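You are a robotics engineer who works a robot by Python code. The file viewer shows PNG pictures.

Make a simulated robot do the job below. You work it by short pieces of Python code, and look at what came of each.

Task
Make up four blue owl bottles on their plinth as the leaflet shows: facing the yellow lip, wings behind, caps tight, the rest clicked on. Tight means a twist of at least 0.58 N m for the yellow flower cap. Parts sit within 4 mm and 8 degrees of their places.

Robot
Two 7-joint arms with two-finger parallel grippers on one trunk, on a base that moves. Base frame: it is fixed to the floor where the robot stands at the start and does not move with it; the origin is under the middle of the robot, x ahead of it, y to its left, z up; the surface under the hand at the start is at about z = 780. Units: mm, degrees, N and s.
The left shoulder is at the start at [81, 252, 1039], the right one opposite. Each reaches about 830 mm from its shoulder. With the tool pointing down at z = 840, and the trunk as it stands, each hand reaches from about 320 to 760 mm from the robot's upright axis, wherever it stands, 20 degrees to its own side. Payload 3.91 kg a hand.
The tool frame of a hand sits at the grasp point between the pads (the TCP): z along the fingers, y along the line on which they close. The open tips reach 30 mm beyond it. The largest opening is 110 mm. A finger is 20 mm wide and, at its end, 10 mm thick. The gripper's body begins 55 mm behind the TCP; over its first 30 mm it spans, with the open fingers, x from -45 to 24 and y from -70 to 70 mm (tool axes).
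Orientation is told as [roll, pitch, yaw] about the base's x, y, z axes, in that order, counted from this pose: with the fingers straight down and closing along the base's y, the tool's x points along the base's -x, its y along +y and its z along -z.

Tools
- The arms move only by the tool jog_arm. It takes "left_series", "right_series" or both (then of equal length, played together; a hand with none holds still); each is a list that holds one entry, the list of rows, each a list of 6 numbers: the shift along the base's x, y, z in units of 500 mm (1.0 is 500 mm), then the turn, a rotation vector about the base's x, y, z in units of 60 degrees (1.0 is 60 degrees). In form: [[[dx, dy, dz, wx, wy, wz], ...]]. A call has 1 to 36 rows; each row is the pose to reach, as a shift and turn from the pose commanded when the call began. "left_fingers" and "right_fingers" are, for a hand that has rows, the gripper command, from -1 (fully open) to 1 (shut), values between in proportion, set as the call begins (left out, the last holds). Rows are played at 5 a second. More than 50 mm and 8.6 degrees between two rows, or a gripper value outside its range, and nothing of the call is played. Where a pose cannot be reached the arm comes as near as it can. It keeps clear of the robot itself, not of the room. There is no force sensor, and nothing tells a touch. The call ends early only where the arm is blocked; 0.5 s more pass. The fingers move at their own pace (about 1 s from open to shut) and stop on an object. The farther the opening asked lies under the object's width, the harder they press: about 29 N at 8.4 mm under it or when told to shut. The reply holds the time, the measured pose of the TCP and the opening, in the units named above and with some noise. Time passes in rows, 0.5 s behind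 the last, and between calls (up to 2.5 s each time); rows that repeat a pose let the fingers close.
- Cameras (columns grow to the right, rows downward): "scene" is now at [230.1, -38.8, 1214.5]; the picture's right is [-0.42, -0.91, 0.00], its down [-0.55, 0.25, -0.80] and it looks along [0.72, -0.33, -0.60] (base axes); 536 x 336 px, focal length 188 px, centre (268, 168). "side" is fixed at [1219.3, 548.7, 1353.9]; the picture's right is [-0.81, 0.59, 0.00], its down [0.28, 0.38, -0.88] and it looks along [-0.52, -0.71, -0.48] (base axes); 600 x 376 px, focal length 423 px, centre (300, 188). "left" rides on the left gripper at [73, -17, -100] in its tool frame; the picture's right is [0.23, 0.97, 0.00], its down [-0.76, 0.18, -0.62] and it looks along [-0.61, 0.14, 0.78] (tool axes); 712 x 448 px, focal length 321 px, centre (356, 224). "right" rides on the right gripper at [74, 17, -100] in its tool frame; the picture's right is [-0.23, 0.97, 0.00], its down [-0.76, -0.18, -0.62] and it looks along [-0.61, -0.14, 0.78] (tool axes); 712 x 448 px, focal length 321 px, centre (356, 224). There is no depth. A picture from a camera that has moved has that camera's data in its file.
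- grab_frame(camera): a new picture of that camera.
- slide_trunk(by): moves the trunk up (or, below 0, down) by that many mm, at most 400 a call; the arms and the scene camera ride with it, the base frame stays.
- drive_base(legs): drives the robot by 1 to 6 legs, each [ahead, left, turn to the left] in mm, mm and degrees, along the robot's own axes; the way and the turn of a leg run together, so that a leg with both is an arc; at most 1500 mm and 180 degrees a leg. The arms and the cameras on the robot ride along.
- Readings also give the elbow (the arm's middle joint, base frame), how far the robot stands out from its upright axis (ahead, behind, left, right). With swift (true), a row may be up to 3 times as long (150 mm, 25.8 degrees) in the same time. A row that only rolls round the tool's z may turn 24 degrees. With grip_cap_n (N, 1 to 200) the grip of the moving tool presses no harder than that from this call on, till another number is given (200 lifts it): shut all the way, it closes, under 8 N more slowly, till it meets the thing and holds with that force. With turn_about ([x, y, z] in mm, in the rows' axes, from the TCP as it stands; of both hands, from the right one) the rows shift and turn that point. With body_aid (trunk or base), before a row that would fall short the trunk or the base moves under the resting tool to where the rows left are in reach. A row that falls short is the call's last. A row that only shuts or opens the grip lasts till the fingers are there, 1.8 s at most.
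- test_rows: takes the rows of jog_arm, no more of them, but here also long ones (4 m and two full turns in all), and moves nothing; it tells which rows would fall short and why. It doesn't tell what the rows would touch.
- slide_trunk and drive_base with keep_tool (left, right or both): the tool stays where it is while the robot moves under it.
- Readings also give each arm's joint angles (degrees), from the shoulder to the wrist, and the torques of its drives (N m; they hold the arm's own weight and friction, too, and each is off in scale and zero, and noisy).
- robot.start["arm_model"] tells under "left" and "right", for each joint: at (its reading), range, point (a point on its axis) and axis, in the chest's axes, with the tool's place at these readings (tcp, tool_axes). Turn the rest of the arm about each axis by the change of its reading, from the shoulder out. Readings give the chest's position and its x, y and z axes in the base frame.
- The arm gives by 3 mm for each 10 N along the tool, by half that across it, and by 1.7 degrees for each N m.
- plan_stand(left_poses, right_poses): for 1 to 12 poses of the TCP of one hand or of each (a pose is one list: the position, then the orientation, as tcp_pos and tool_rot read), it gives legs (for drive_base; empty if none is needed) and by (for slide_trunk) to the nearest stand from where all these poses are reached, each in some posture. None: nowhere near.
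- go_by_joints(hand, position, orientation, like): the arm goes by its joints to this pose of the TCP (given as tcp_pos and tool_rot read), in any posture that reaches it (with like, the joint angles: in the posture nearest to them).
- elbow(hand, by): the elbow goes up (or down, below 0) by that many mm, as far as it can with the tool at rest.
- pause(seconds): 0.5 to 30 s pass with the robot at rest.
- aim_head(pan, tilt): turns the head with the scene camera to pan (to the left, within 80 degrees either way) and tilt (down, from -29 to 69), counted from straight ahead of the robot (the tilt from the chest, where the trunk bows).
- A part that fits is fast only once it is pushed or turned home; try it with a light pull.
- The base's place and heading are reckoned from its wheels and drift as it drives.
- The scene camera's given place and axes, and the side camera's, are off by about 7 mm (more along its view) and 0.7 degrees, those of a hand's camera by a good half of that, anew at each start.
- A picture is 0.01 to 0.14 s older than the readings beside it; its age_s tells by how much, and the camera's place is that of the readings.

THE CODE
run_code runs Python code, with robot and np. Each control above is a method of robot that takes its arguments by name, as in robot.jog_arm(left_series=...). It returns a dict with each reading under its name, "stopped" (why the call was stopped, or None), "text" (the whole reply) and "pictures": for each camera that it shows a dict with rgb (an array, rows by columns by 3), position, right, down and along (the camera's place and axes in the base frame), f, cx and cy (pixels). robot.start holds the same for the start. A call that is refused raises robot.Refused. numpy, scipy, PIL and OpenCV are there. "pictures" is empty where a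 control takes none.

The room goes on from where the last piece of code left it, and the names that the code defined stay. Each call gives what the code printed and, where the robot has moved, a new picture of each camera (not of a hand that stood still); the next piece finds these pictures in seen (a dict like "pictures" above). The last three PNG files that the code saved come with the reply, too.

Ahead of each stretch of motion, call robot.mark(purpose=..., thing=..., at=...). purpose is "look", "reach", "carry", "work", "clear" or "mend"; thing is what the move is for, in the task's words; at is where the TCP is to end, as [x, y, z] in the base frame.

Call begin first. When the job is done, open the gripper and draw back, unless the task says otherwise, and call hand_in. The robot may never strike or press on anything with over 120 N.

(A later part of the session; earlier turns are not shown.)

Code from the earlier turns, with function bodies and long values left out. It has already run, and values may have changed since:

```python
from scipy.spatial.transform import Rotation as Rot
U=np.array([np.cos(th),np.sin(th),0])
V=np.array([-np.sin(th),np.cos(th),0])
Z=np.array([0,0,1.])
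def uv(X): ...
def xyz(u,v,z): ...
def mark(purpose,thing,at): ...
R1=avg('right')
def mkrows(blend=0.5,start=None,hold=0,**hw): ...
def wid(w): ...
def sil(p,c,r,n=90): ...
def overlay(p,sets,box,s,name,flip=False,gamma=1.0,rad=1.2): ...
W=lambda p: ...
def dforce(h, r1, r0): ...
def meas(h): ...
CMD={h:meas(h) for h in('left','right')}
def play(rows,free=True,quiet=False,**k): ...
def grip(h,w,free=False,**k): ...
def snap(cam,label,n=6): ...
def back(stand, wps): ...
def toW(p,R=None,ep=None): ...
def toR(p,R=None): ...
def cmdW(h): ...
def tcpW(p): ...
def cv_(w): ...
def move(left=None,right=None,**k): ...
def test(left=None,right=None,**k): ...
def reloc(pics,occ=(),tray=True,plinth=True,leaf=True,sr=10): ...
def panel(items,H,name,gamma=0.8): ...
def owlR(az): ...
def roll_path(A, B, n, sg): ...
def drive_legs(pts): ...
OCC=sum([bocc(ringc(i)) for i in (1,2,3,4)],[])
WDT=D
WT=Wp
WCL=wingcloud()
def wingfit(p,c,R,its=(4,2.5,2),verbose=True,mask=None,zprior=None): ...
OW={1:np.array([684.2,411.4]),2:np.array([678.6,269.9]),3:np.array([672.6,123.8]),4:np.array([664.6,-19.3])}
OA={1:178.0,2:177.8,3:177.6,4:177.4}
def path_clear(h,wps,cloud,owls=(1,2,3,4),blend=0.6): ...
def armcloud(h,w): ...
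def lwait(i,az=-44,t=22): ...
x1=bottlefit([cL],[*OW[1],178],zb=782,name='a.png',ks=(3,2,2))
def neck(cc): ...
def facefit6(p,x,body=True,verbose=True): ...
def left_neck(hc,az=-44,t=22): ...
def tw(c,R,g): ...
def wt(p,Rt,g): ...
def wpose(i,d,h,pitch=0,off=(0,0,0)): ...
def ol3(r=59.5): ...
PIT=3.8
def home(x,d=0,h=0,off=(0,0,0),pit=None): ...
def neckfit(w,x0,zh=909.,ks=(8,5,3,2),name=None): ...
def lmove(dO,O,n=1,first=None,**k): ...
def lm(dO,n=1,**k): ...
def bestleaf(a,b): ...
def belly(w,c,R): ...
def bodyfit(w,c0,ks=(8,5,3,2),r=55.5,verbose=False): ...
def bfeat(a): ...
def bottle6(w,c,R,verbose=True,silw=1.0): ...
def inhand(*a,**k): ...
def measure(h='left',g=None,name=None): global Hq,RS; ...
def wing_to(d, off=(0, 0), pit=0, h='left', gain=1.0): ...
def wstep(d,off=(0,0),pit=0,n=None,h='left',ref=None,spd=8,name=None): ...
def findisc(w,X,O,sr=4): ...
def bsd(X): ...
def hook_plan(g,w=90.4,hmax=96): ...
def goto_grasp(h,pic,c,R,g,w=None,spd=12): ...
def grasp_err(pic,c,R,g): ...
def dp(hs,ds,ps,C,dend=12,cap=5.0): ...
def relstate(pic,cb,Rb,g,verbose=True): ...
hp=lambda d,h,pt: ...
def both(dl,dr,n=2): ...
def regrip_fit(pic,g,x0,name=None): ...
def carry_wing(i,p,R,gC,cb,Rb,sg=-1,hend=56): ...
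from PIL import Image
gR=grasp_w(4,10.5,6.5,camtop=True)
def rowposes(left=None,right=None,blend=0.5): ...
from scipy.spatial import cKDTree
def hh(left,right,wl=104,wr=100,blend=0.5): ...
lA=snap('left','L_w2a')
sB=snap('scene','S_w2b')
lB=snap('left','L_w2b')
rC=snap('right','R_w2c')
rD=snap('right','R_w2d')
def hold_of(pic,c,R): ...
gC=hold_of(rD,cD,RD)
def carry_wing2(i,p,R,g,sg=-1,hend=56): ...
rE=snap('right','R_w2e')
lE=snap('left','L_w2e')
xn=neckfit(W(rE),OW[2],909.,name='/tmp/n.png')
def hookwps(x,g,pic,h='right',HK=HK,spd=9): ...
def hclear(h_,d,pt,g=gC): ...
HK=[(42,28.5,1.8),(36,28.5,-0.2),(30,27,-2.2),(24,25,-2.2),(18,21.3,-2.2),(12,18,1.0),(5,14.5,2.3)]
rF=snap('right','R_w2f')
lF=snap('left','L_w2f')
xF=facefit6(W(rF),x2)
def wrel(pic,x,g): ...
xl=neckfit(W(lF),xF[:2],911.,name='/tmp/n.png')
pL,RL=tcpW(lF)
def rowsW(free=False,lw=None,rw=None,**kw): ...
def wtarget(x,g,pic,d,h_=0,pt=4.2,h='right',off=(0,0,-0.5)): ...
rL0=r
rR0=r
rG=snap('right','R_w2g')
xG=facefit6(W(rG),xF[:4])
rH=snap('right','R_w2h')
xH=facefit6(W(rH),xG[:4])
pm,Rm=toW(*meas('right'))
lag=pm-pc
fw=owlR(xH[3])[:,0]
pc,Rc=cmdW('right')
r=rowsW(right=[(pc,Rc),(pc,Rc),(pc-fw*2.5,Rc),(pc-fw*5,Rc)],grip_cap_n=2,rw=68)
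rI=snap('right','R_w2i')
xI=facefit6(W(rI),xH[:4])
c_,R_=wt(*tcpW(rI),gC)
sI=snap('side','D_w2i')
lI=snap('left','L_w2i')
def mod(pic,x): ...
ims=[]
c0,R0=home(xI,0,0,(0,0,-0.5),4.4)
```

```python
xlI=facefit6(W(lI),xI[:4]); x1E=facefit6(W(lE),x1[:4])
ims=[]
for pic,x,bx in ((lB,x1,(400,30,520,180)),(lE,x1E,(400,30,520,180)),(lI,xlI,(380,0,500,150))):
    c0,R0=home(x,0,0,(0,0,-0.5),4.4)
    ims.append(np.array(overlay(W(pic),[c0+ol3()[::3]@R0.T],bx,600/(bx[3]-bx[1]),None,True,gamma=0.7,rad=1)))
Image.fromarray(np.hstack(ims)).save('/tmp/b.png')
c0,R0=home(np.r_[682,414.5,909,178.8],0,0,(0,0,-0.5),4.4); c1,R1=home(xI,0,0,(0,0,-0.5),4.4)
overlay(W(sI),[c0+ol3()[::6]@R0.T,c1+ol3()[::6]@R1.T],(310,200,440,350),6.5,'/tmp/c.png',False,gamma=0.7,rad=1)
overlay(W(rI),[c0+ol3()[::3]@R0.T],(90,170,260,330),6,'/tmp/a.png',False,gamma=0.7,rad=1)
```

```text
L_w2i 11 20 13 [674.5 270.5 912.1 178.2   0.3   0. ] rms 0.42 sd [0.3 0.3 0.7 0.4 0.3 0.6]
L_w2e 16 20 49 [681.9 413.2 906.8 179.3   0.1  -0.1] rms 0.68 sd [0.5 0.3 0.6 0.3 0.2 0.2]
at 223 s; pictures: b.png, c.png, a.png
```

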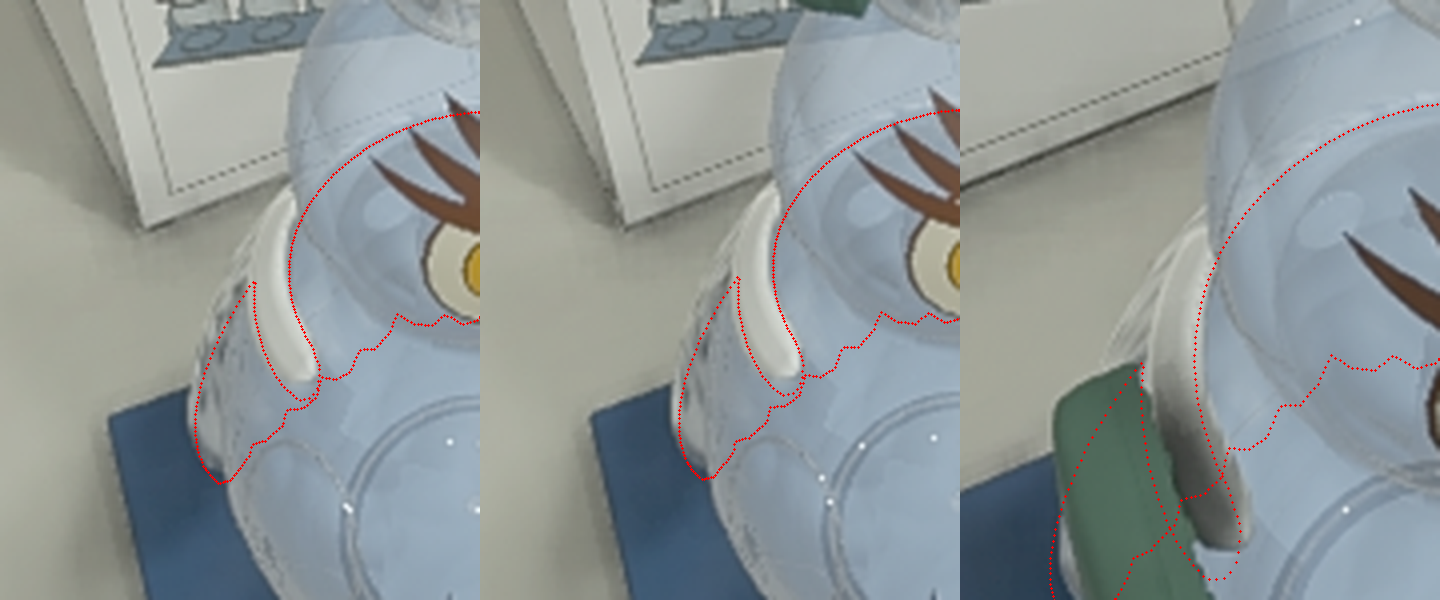

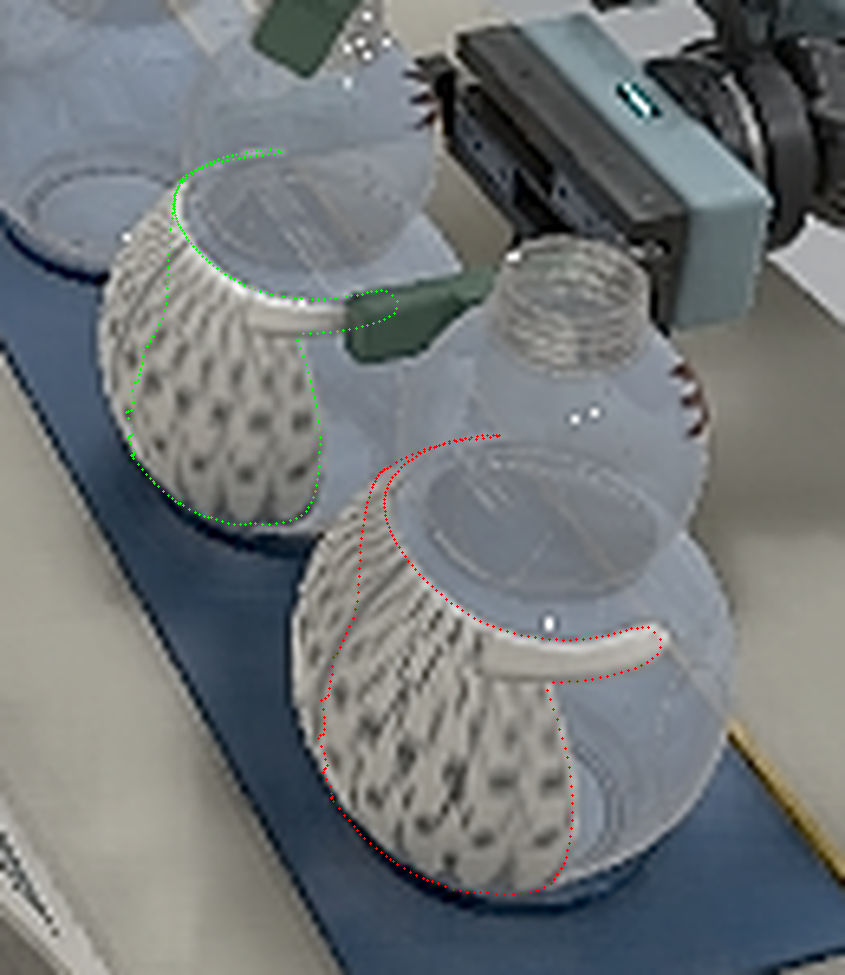

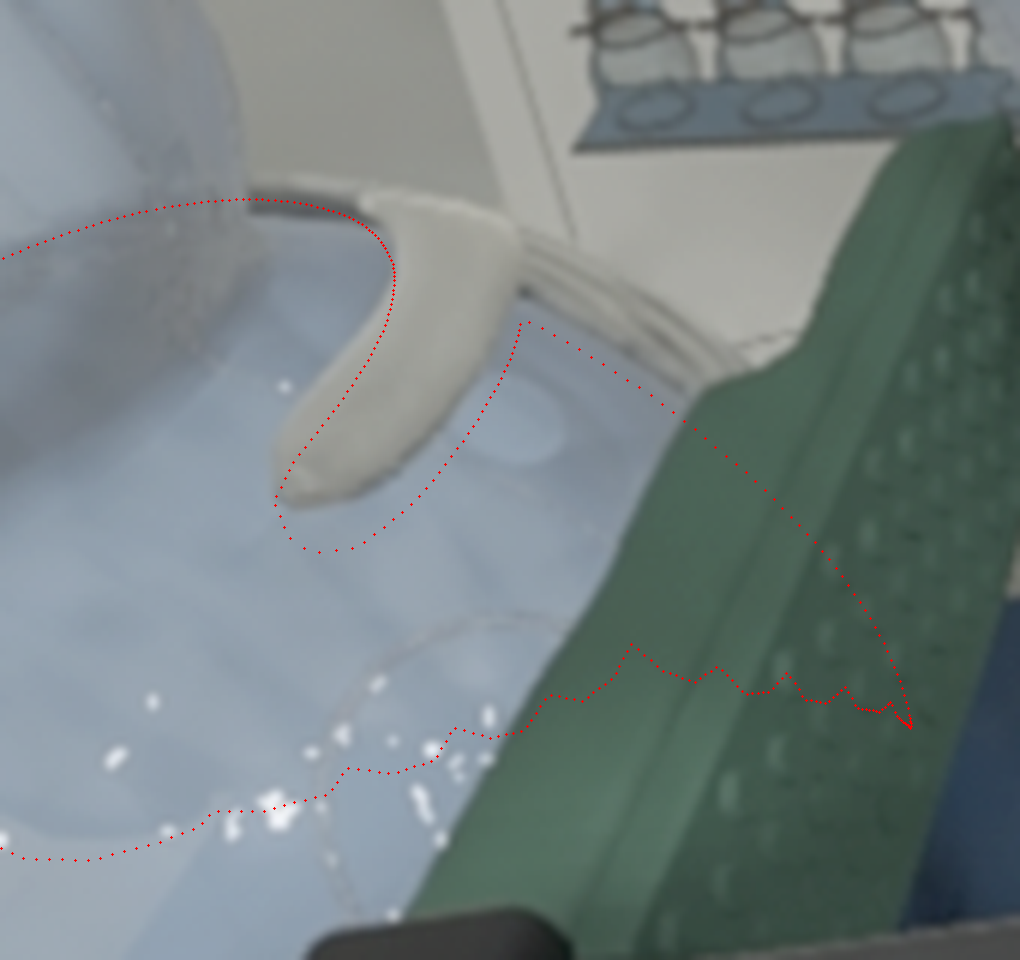

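```python
pc,Rc=cmdW('right')
r=rowsW(right=[(pc-fw*1.6,Rc),(pc-fw*3.2,Rc)])
print('right',dforce('right',r,rR0))
rJ=snap('right','R_w2j'); xJ=facefit6(W(rJ),xI[:4]); wrel(rJ,xJ,gC); lJ=snap('left','L_w2j')
ims=[]
for pic,x in ((rH,xH),(rI,xI),(rJ,xJ)):
    a=overlay(W(pic),mod(pic,x),(420,140,500,240),4.4,None,False,gamma=0.7,rad=1); b=overlay(W(pic),mod(pic,x),(220,170,300,270),4.4,None,False,gamma=0.7,rad=1)
    ims.append(np.vstack([np.array(a),np.array(b)]))
Image.fromarray(np.hstack(ims)).save('/tmp/a.png')
c0,R0=home(xlI,0,0,(0,0,-0.5),4.4)
Image.fromarray(np.hstack([np.array(overlay(W(pic),[c0+ol3()[::3]@R0.T],(380,0,500,150),5,None,True,gamma=0.7,rad=1)) for pic in (lI,lJ)])).save('/tmp/b.png')
```

```text
right at [658.3 266.2 878.2] lag [-2.5 -1.7  0.3] [ 0.  -0.   0.5] w 91.6 q [133, -6, -131, 111, 14, -109, -44] tq [15.86, 2.76, 4.31, -0.95, -0.26, -2.0, -0.01]
right [ 3.9 -2.3  3.3  0.1 -0.1  0. ]
R_w2j 16 29 3 [677.6 268.6 909.9 178.4  -0.4   0.2] rms 0.51 sd [0.2 0.1 0.2 0.2 0.1 0.4]
wing rel: fwd,left,up [-2.  -0.4 -0.2] rot [0.2 4.4 0.2]
at 224 s; pictures: scene, right, side, a.png, b.png
```

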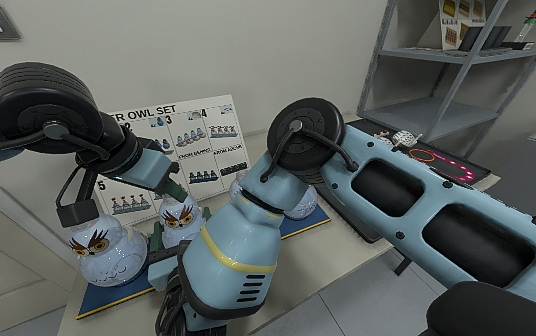

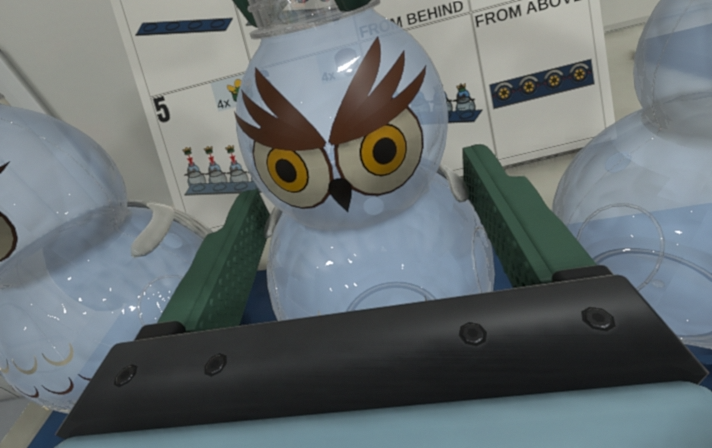

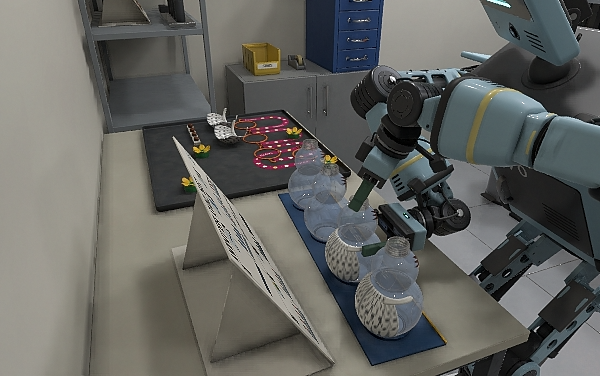

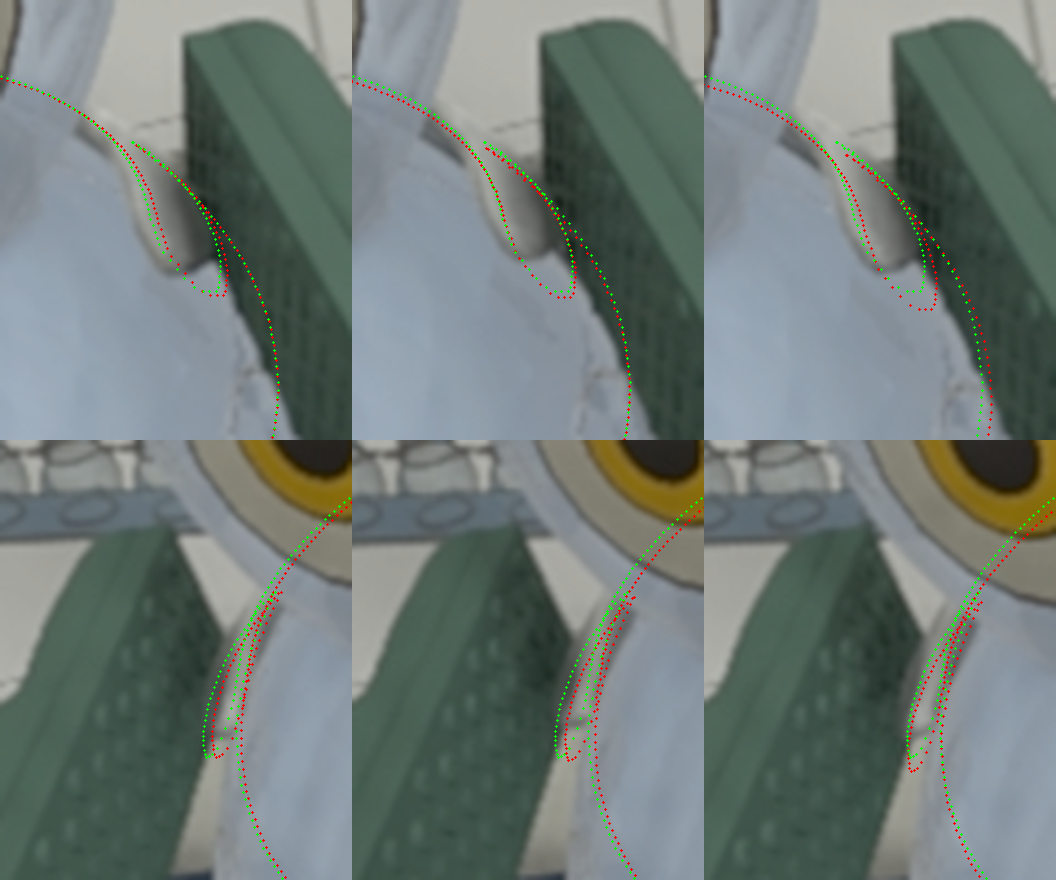

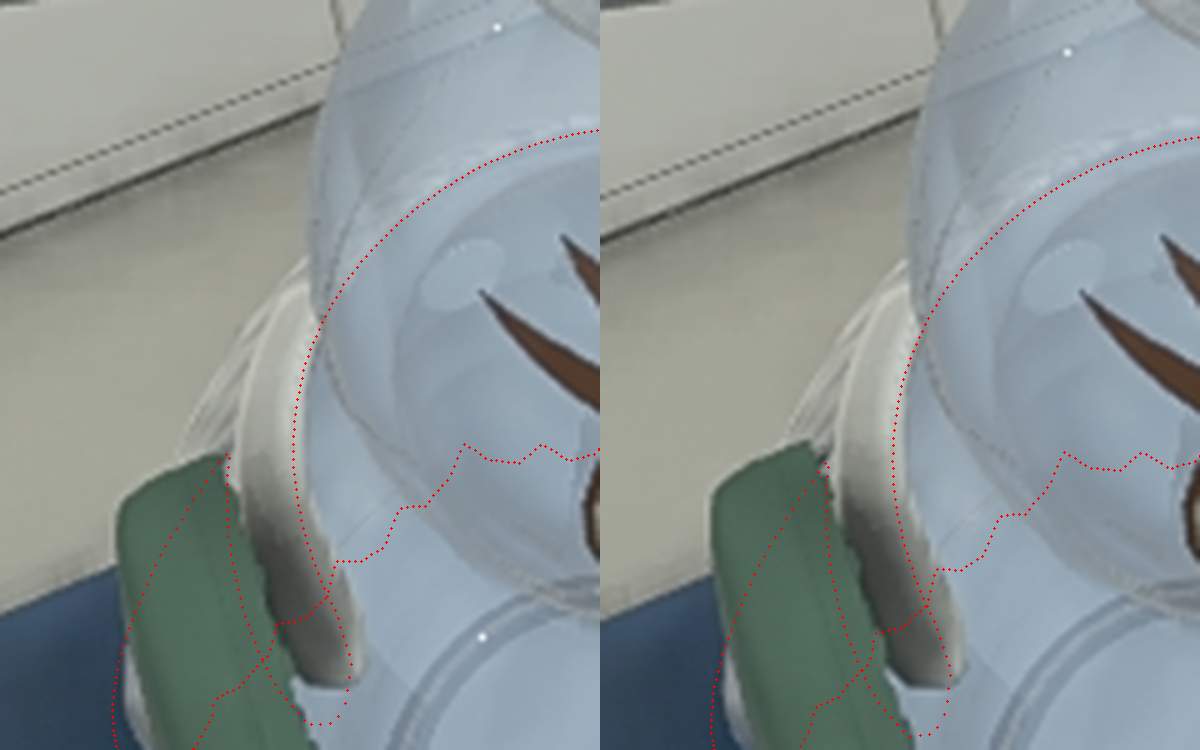

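```python
OW[2]=np.array([677.4,269.0]); OA[2]=178.3
def leave_plan(i,st,pre):
    pr,Rr=toW(*meas('right')); pl,Rl=toW(*meas('left'))
    preN=back(st,[pre])[0]; dv=OW[i][1]-269.0
    R1=Rr@Rot.from_euler('y',0,degrees=True).as_matrix()
    Ra=Rot.from_rotvec(np.radians(V*10)).as_matrix()@Rr; Rb=Rot.from_rotvec(np.radians(V*28)).as_matrix()@Rr
    Rs,ro=roll_path(Rb,preN[1],3,+1); print('roll',ro)
    go=[(pr-U*22+Z*22,Ra,14),(pr-U*52+Z*85,Rb,30),(xyz(640,130+dv,1050),Rs[0]),(xyz(700,-150+dv,1040),Rs[1]),preN]
    lw_=back(st,[lwait(i+1)])[0]
    gl=[(pl-Rl[:,2]*45,Rl,30),(lw_[0]+Z*8,lw_[1],30)]
    return gl,go
st=(130,110); c3,R3=WT[3]; pg,Rg=tw(c3,R3,gR); pre=(pg-Rg[:,2]*62,Rg)
gl,go=leave_plan(2,st,pre)
CMD0=dict(CMD); CMD['left']=meas('left'); CMD['right']=meas('right')
test(left=gl,right=go); hh(gl,go,60,104); path_clear('right',go,armcloud('right',104)); path_clear('left',gl,armcloud('left',60))
CMD.update(CMD0)
```

```text
roll 161.27277526845822
29 rows: every row is in reach
hand-hand [51, 41, 31, 20, 9, 8, 20, 3, 2, 7, 19, 55, 96, 133, 178, 226, 279, 323, 363, 406, 445, 479, 516, 554, 593, 633, 672, 700, 707]
clear owls 7 (at 0.00) leaflet 148 lowest 822
clear owls 10 (at 0.00) leaflet 174 lowest 947
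at 224 s; pictures: scene, side
```

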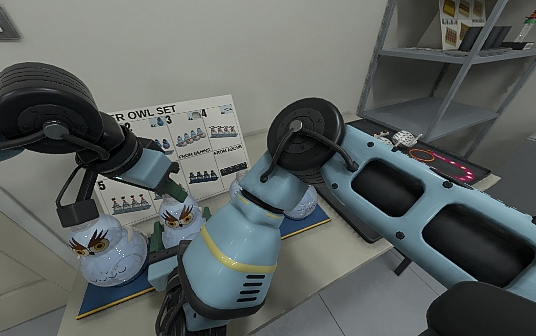

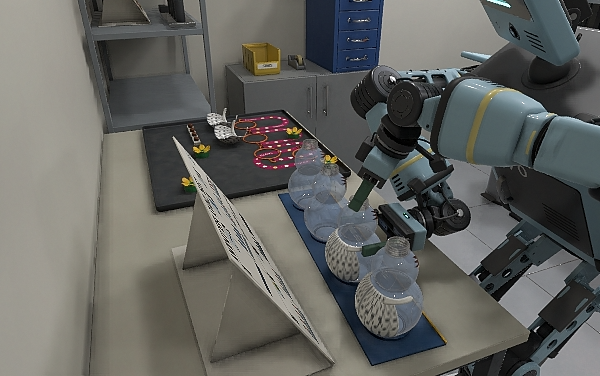

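```python
def rows2(left=None,right=None,dl=0,dr=0,blend=0.5):
    R_={}
    for h,w,d in(('left',left,dl),('right',right,dr)):
        if w is None: continue
        rr=mkrows(**{h:cv_(w)},blend=blend,start=CMD)[h+'_series'][0]; R_[h]=[[0.]*6]*d+rr
    n=max(len(v) for v in R_.values())
    return {h+'_series':[v+[v[-1]]*(n-len(v))] for h,v in R_.items()}
def poses_of(rows):
    out={}
    for k,v in rows.items():
        h=k.split('_')[0]; p,R=CMD[h]
        out[h]=[toW(p+np.array(a[:3])*500,Rot.from_rotvec(np.radians(np.array(a[3:])*60)).as_matrix()@R) for a in v[0]]
    return out
def check2(rows,wl=60,wr=104,extra=None):
    P=poses_of(rows); n=len(list(P.values())[0]); cl=armcloud('left',wl); cr=armcloud('right',wr)
    if extra is not None: cr=np.vstack([cr,extra])
    for h in('left','right'): P.setdefault(h,[cmdW(h)]*n)
    d=[cKDTree(a[0]+cl@a[1].T).query(b[0]+cr@b[1].T)[0].min() for a,b in zip(P['left'],P['right'])]
    print(n,'rows; hand-hand',np.round(d).astype(int).tolist()); print(robot.test_rows(**rows)['text'] if n<=36 else 'TOO LONG')
def play2(rows,lw=None,rw=None,free=True,**k):
    if lw is not None: k['left_fingers']=wid(lw)
    if rw is not None: k['right_fingers']=wid(rw)
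    return play(rows,free=free,**k)
CMD0=dict(CMD); CMD['left']=meas('left'); CMD['right']=meas('right')
check2(rows2(gl,go,dl=2,dr=1)); CMD.update(CMD0)
```

```text
30 rows; hand-hand [53, 50, 43, 45, 30, 22, 10, 25, 65, 96, 117, 139, 160, 187, 223, 264, 307, 349, 384, 418, 453, 484, 511, 539, 570, 602, 637, 673, 701, 707]
every row is in reach
at 224 s; pictures: scene, side
```

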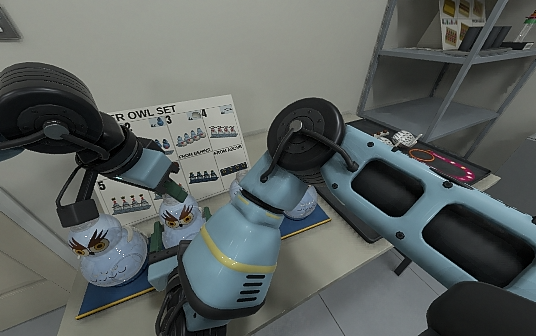

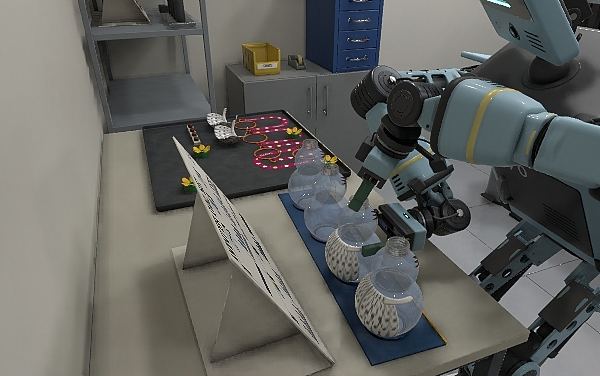

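```python
mark('clear','wings on owl 2',toR(cmdW('right')[0]))
pc,Rc=cmdW('left'); pm,Rm=toW(*meas('left')); lag=pm-pc
pc2,Rc2=cmdW('right'); pm2,_=toW(*meas('right')); lag2=pm2-pc2
r=rowsW(left=[(pc+lag*0.5,Rc),(pc+lag*0.95,Rc)],right=[(pc2+lag2*0.3,Rc2),(pc2+lag2*0.6,Rc2)],rw=104,grip_cap_n=200,free={'left':False,'right':True})
rK=snap('right','R_w2k'); lK=snap('left','L_w2k'); xK=facefit6(W(rK),xJ[:4]); print(dforce('left',r,rL0))
Image.fromarray(np.hstack([np.array(overlay(W(pic),[],(380,0,500,150),5,None,True,gamma=0.7,rad=1)) for pic in (lJ,lK)])).save('/tmp/b.png')
gl,go=leave_plan(2,st,pre); rows=rows2(gl,go,dl=2,dr=4); check2(rows)
```

```text
left at [671.5 272.  980.3] lag [ 0.1 -0.3  2. ] [ 0.  0. -0.] w 34.2 q [143, 24, -97, 100, -83, 70, -147] tq [15.82, -0.19, 8.45, -1.94, -0.23, -0.53, 0.01]
  right at [659.3 265.6 878.5] lag [ 0.  -1.2  0.4] [ 0. -0. -0.] w 104.1 q [133, -6, -131, 111, 14, -110, -44] tq [14.68, 0.87, 5.16, 0.09, -0.84, -1.54, 0.13]
R_w2k 16 30 13 [676.7 270.6 911.2 178.7   0.6   0.1] rms 0.32 sd [0.2 0.1 0.2 0.2 0.1 0.3]
[-0.6 -1.6  0.1  0.1 -0.   0.1]
roll 161.08457322527406
33 rows; hand-hand [52, 52, 56, 60, 59, 49, 56, 41, 35, 54, 73, 88, 99, 117, 138, 159, 186, 222, 264, 306, 349, 384, 417, 453, 484, 510, 539, 569, 602, 637, 673, 700, 707]
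every row is in reach
at 225 s; pictures: scene, right, side, b.png
```

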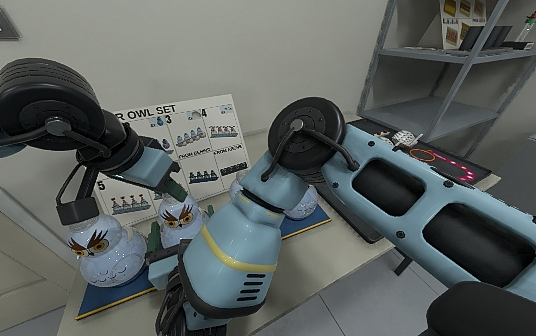

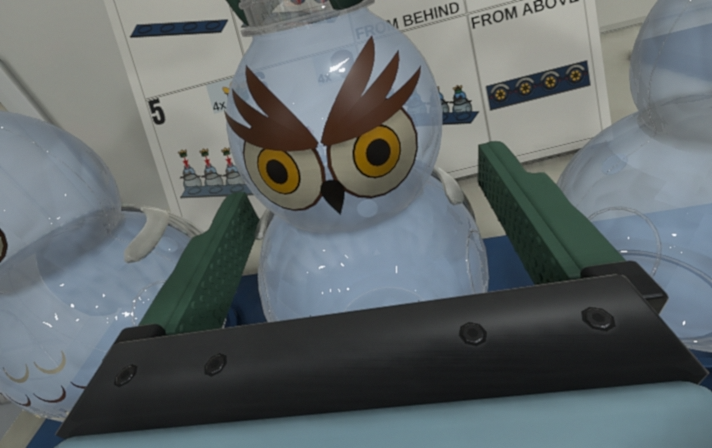

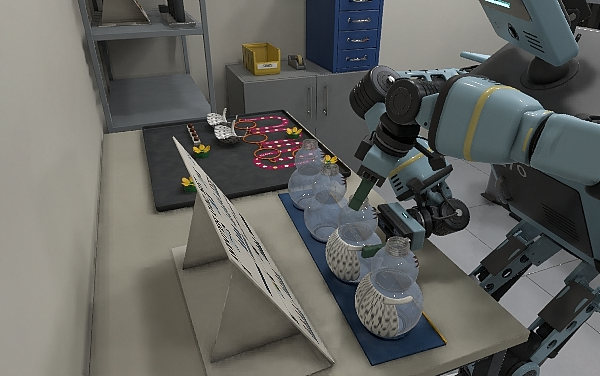

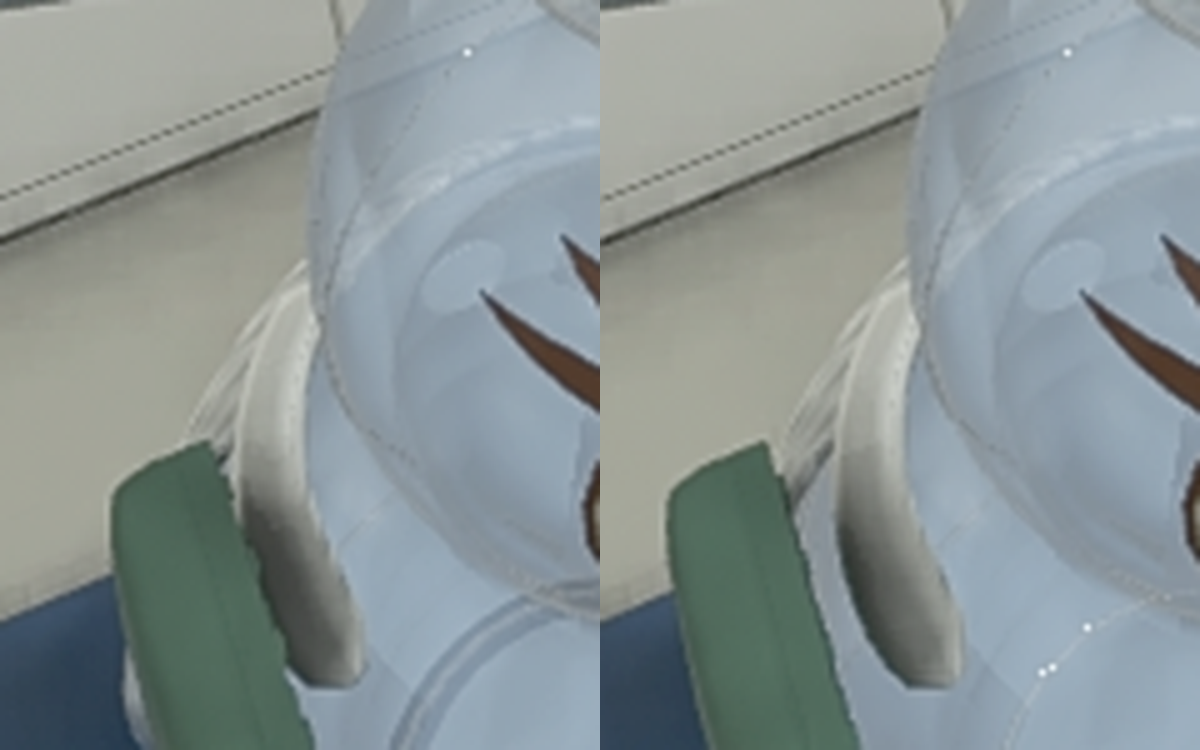

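```python
pc,Rc=cmdW('left')
r=rowsW(left=[(pc-Z*3.5-V*1.0,Rc)]); print(dforce('left',r,rL0))
rK=snap('right','R_w2k2'); xK=facefit6(W(rK),xJ[:4])
gl,go=leave_plan(2,st,pre); rows=rows2(gl,go,dl=2,dr=4)
if xK[2]<910.3:
    mark('reach','wings for owl 3',toR(pre[0]))
    r=play2(rows,lw=60)
    sA=snap('scene','S_w3a'); lA=snap('left','L_w3a'); dA=snap('side','D_w3a'); rA=snap('right','R_w3a')
```

```text
left at [671.5 272.1 978.4] lag [0.  0.8 3.6] [ 0.1  0.  -0.1] w 34.2 q [143, 24, -97, 99, -83, 70, -147] tq [13.96, -1.36, 6.27, -1.34, -0.28, -0.33, 0.02]
[-0.1 -3.5 -5.3  0.4 -0.2  0.3]
R_w2k2 16 31 15 [677.1 270.3 910.2 178.6   0.6   0.3] rms 0.35 sd [0.2 0.1 0.2 0.2 0.1 0.4]
roll 161.0382470234193
  left at [ 601.   432.  1027.2] lag [ 0.9  1.2 -0.8] [-0.  -0.1  0.1] w 60.3 q [149, 53, -90, 120, -76, 80, -155] tq [11.06, -3.94, 7.14, -2.11, -0.07, -0.43, -0.01]
  right at [ 705.4 -381.2  903.2] lag [-0.8  0.1 -4.3] [ 0.4 -0.1  0.3] w 104.1 q [122, 70, -80, 59, 93, -80, -33] tq [12.74, -0.13, 5.83, 1.86, 0.15, 0.15, 0.06]
at 233 s; pictures: scene, right, left, side
```

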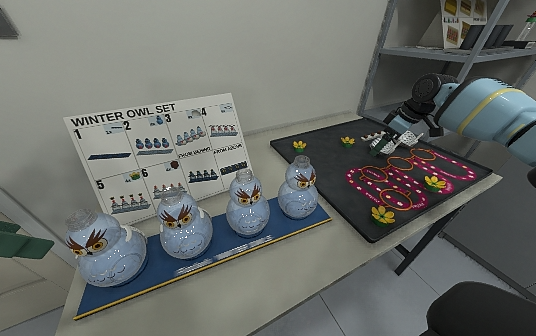

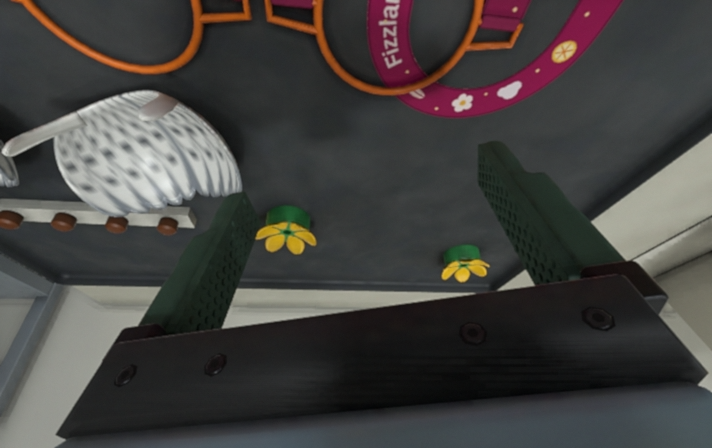

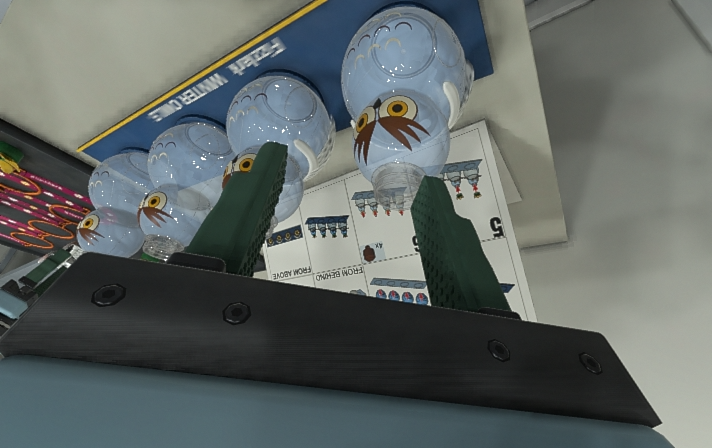

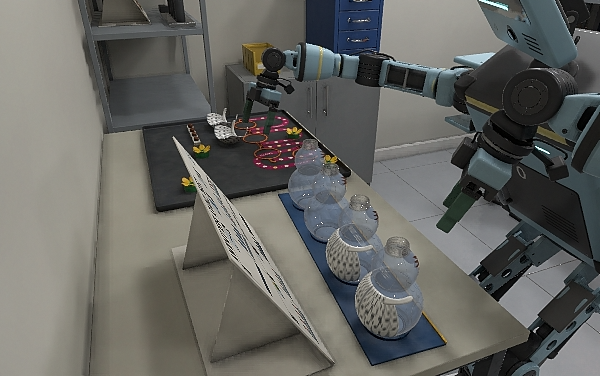

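```python
r=drive_legs([st])
sB=snap('scene','S_w3b'); rB=snap('right','R_w3b'); lB=snap('left','L_w3b')
cams=reloc([sB,lB],occ=OCC)
c,R=wingfit(W(rB),*WT[3],its=(8,5,3,2))
print(uv(c),uv(WT[3][0]),np.round(np.degrees(Rot.from_matrix(WT[3][1].T@R).as_rotvec()),1))
overlay(W(rB),[c+np.array(list(WDT.values()))@R.T, c+ol3()[::3]@R.T],(240,70,500,250),4,'/tmp/a.png',True)
for i in (2,3):
  for pic in (sB,lB):
    try: x=facefit6(W(pic),[*OW[i],909,OA[i]])
    except Exception as ex: print(i,pic['label'],'no fit')
```

```text
base (array([131.3, 117.5]), np.float64(-0.5901213318290542)) stopped None
   S_w3b pts 166 0.14 edges 56 0.68 shift [-1.3 -1.5  0.6] [0.06, 0.05, 0.05]
   L_w3b pts 96 0.23 edges 31 0.61 shift [1.3 1.5 1.6] [-0.02, 0.3, -0.01]
epoch 9 [-0.98, 0.68, 0.17] base (array([130.3, 113.2]), np.float64(-0.4263739551745146))
dots 20 rms px 0.17 sd [0.35, 0.31, 0.25, 0.24, 0.3, 0.35]
[ 774.5 -501.6  842.9] [ 773.3 -501.9  842.7] [ 0.1 -0.1  0. ]
few features 2
S_w3b 2 28 38 [675.9 271.1 909.6 181.3   0.4   0.7] rms 1.33 sd [1.2 0.7 1.1 1.5 0.3 0.6]
L_w3b 15 23 36 [673.3 271.2 909.6 179.1  -0.2  -0.8] rms 0.63 sd [0.4 0.2 0.5 0.3 0.2 0.2]
S_w3b 8 20 42 [670.6 123.8 911.5 178.1   0.1  -0.4] rms 0.4 sd [1.  0.3 0.9 0.7 0.2 0.4]
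few features 0
3 L_w3b no fit
at 235 s; pictures: scene, right, left, side, a.png
```

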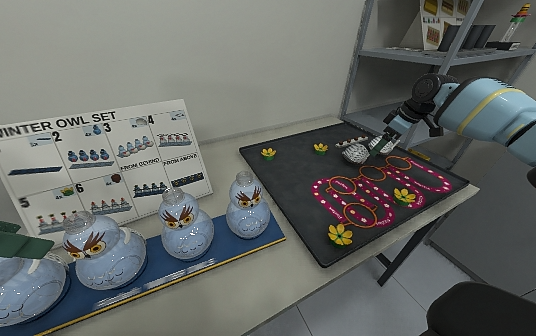

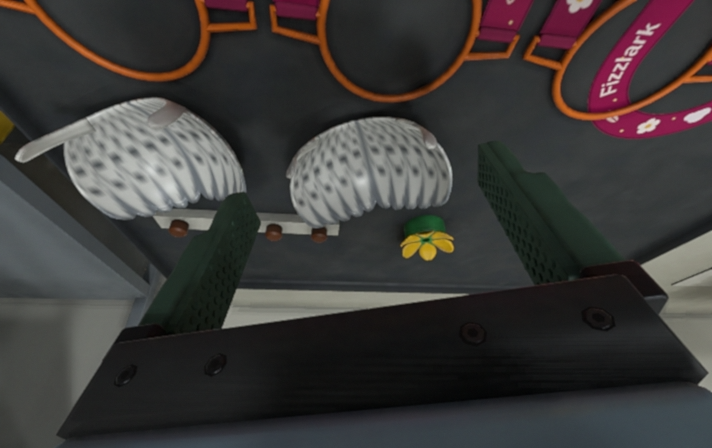

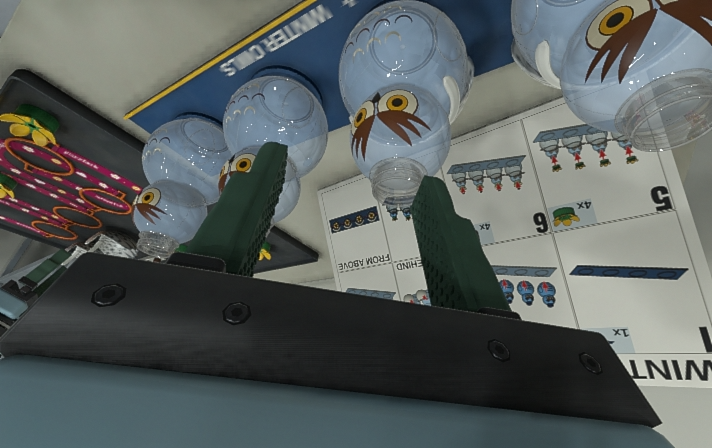

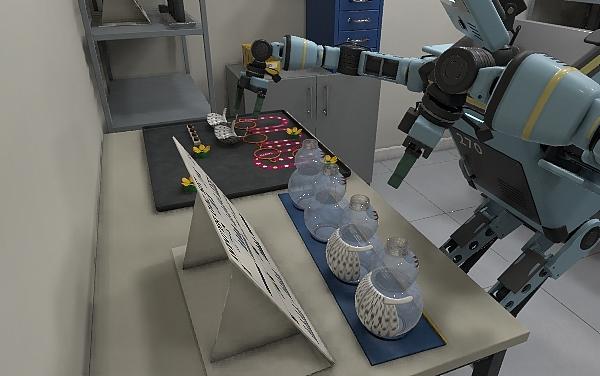

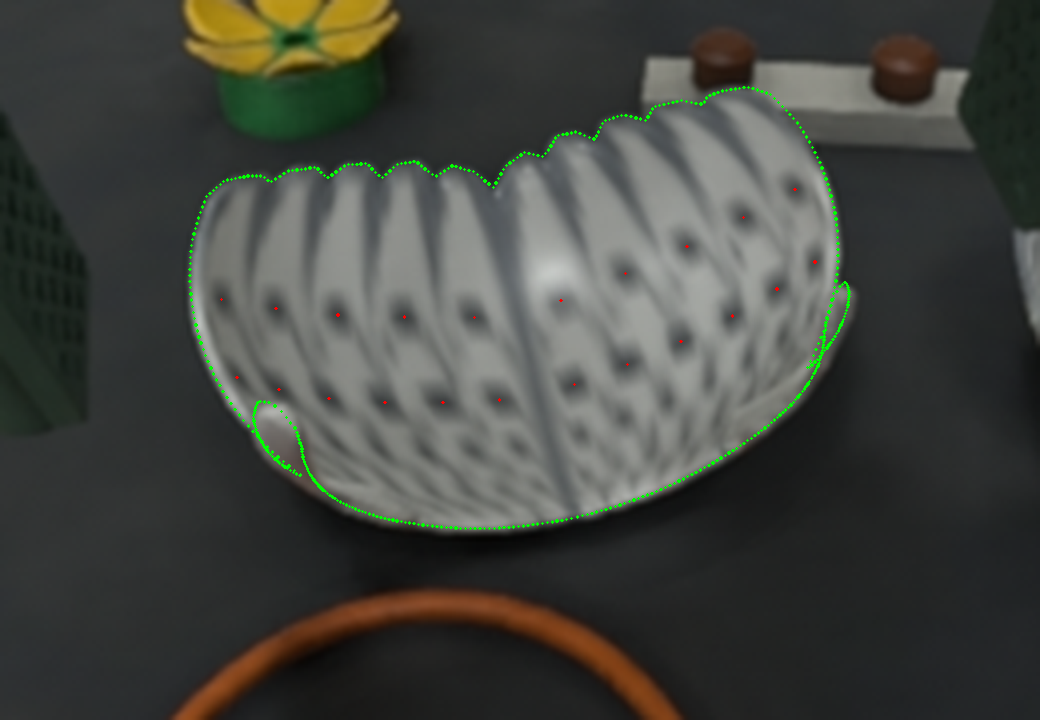

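```python
def pick_wing(i,pic,c,R):
    global rC,rD,gC
    mark('reach','wings for owl %d'%i,toR(tw(c,R,gR)[0]))
    goto_grasp('right',pic,c,R,gR,spd=16)
    rC=snap('right','R_w%dc'%i); cC,RC,e=grasp_err(rC,c,R,gR)
    assert np.abs(e).max()<2.0
    grip('right',68); rD=snap('right','R_w%dd'%i); cD,RD,e=grasp_err(rD,cC,RC,gR); gC=hold_of(rD,cD,RD)
pick_wing(3,rB,c,R)
p,Rt=cmdW('right'); WP=carry_wing2(3,p,Rt,gC); wc=(WCL-gC[0])@gC[1]
rows=rows2(right=WP,blend=0.6); check2(rows,60,90,wc); path_clear('right',WP,armcloud('right',90)); path_clear('right',WP,wc)
```

```text
right at [ 729.2 -520.7  848.1] lag [ 1.5 -1.2 -1. ] [ 0.3 -0.   0.2] w 104.1 q [115, 64, -79, 51, 94, -73, -36] tq [14.01, 1.78, 5.61, 1.89, 0.2, 0.11, 0.14]
dots 18 rms px 0.14 sd [0.33, 0.33, 0.19, 0.3, 0.32, 0.35]
grasp error [-1.2 -1.9  0. ] [ 0.2 -0.1 -0.4]
  right at [ 729.1 -520.7  848.2] lag [ 1.  -0.8 -0.6] [ 0.2 -0.   0.1] w 90.3 q [115, 64, -79, 51, 94, -73, -36] tq [13.85, 1.41, 5.73, 2.11, 0.28, 0.03, 0.07]
dots 19 rms px 0.15 sd [0.29, 0.29, 0.16, 0.28, 0.27, 0.32]
grasp error [-0.8 -0.   0.7] [-0.7 -0.1 -0.3]
roll -159.43906796588425
30 rows; hand-hand [709, 708, 703, 692, 675, 662, 646, 618, 585, 556, 526, 492, 455, 414, 366, 319, 272, 227, 185, 148, 120, 95, 72, 54, 49, 49, 49, 54, 61, 63]
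every row is in reach
clear owls 9 (at 0.99) leaflet 166 lowest 814
clear owls 9 (at 0.99) leaflet 101 lowest 783
at 237 s; pictures: scene, right, side
```

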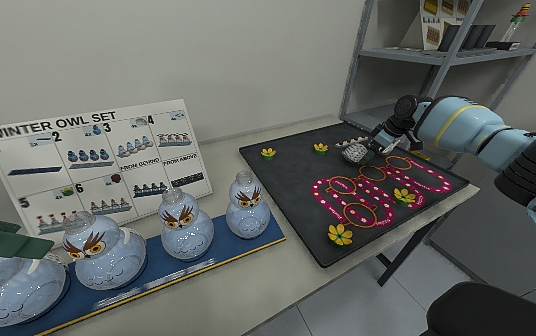

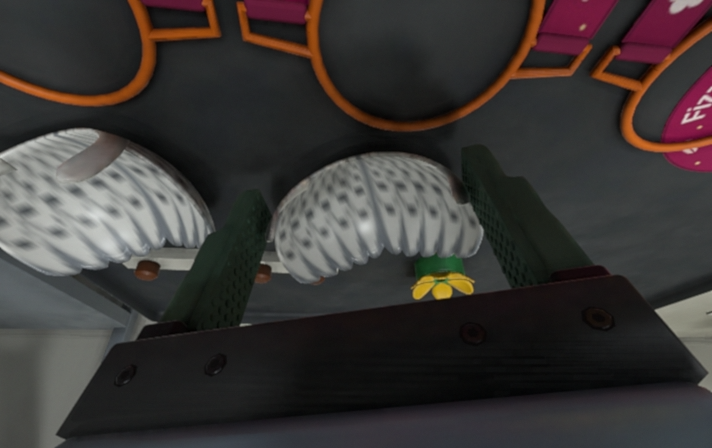

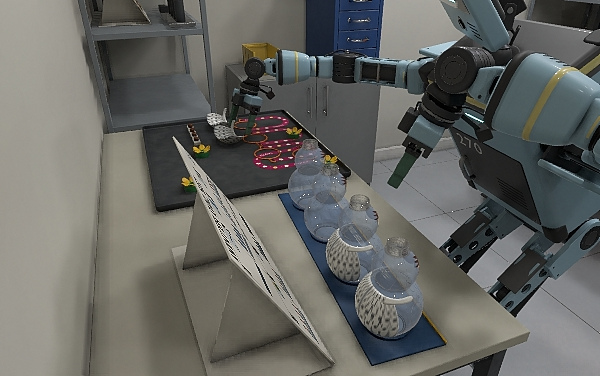

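```python
mark('carry','wings for owl 3',toR(tw(*wpose(3,0,0,PIT),gC)[0]))
r=play2(rows)
def look_neck(i):
    global rE,xn
    rE=snap('right','R_w%de'%i); xn=neckfit(W(rE),OW[i],909.); print(xn)
    c_,R_=wt(*tcpW(rE),gC); h=xyz(*xn)
    overlay(W(rE),[c_+ol3()[::3]@R_.T]+neck(h)+[sil(W(rE),h,37.6)],(230,120,520,330),3.5,'/tmp/n.png')
    print('wing centre rel. body', np.round(owlR(OA[i]).T@(c_-(h-Z*76.2)),1))
look_neck(3)
```

```text
right at [682.4 123.2 933.7] lag [-0.8  0.3 -1.5] [-0.   0.1 -0.1] w 90.3 q [134, 3, -118, 112, 12, -106, -58] tq [15.32, 0.32, 6.39, 0.73, -1.03, -1.23, 0.06]
fit n 91 med 0.46 inl 0.7
[671.8 122.9 910.6]
wing centre rel. body [-28.6  -1.1  53.2]
at 243 s; pictures: scene, right, side, n.png
```

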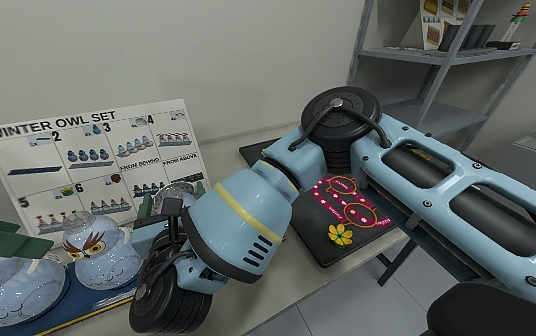

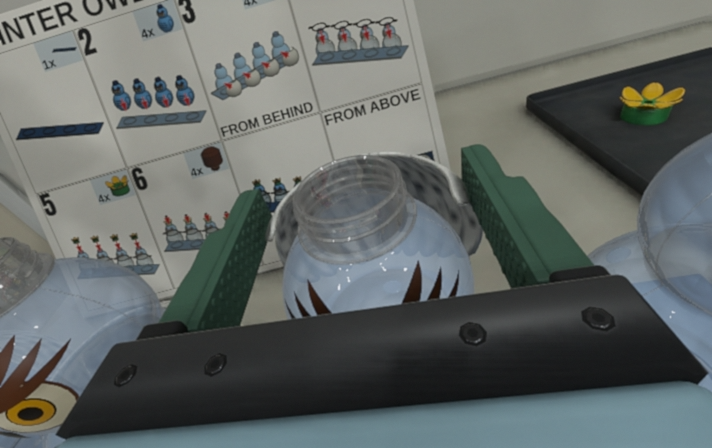

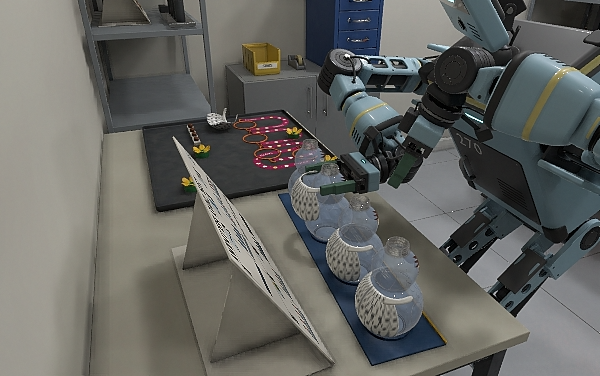

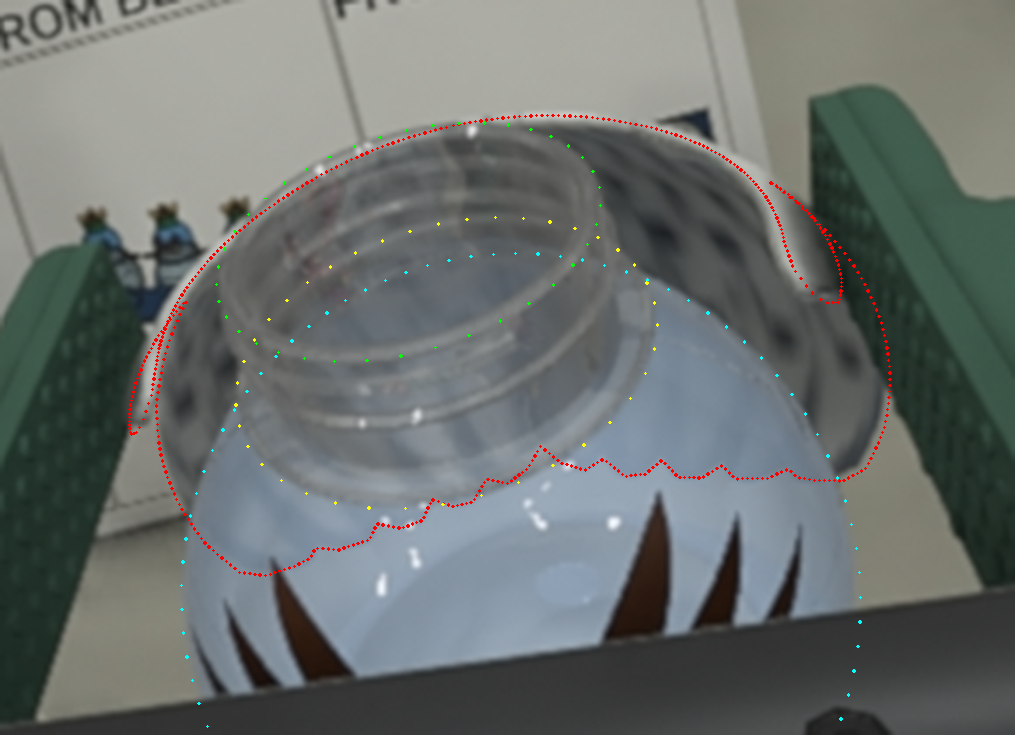

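```python
def hook_go(i):
    global rF,lF,xF,xl,RL,nk
    x2=np.r_[xn[:2]+[-0.8,0.7],xn[2]-1.2,OA[i]+0.2]
    HW=hookwps(x2,gC,rE,HK=HK)
    pn,Rn=left_neck(xyz(xn[0]-2.0,xn[1]+2.0,910.5))
    LW=[(pn-Rn[:,2]*55+V*20+Z*5,Rn,20),(pn-Rn[:,2]*25,Rn,20),(pn,Rn,16)]
    test(left=LW,right=HW); hh(LW,HW,60,90); path_clear('left',LW,armcloud('left',60))
    return LW,HW,x2
def hook_do(i,LW,HW,x2):
    global rF,lF,xF,xl,RL,nk
    r=move(left=LW,right=HW)
    rF=snap('right','R_w%df'%i); lF=snap('left','L_w%df'%i); xF=facefit6(W(rF),x2); wrel(rF,xF,gC)
    xl=neckfit(W(lF),xF[:2]+[-1,1],910.,name='/tmp/n.png'); print(xl)
    pL,RL=tcpW(lF); nk=RL.T@(xyz(*xl)+Z*45.5-pL); print('neck in left tool',np.round(nk,1))
LW,HW,x2=hook_go(3)
```

```text
13 rows: every row is in reach
hand-hand [61, 55, 50, 49, 45, 37, 29, 23, 24, 31, 37, 40, 39]
clear owls 10 (at 0.98) leaflet 189 lowest 947
at 243 s; pictures: scene, side
```

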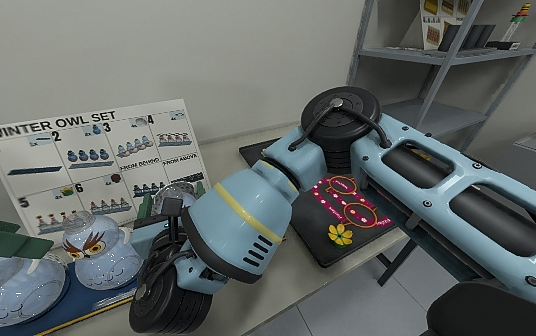

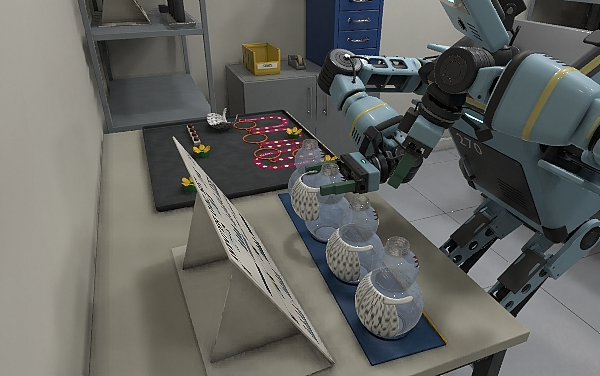

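```python
hook_do(3,LW,HW,x2)
```

```text
left at [666.1 129.4 978.4] lag [ 1.  -1.2  0.2] [-0.1 -0.1 -0.1] w 60.3 q [142, 25, -94, 101, -84, 72, -146] tq [15.31, -0.17, 7.66, -1.11, -0.13, -0.44, 0.02]
  right at [668.4 122.3 884.1] lag [ 0.9 -0.8 -0.5] [ 0.2 -0.2  0.2] w 90.3 q [128, 1, -122, 111, 6, -109, -55] tq [15.73, -0.27, 5.49, 0.57, -0.88, -1.2, 0.07]
R_w3f 12 19 5 [672.2 123.3 909.7 177.7  -0.1  -0.2] rms 0.45 sd [0.2 0.1 0.2 0.2 0.1 0.4]
wing rel: fwd,left,up [-14.1   0.1   5. ] rot [-0.2  2.2  0.3]
fit n 121 med 0.44 inl 0.75
[671.4 123.6 909.9]
neck in left tool [-0.5  0.3 25. ]
at 246 s; pictures: scene, right, left, side, n.png
```

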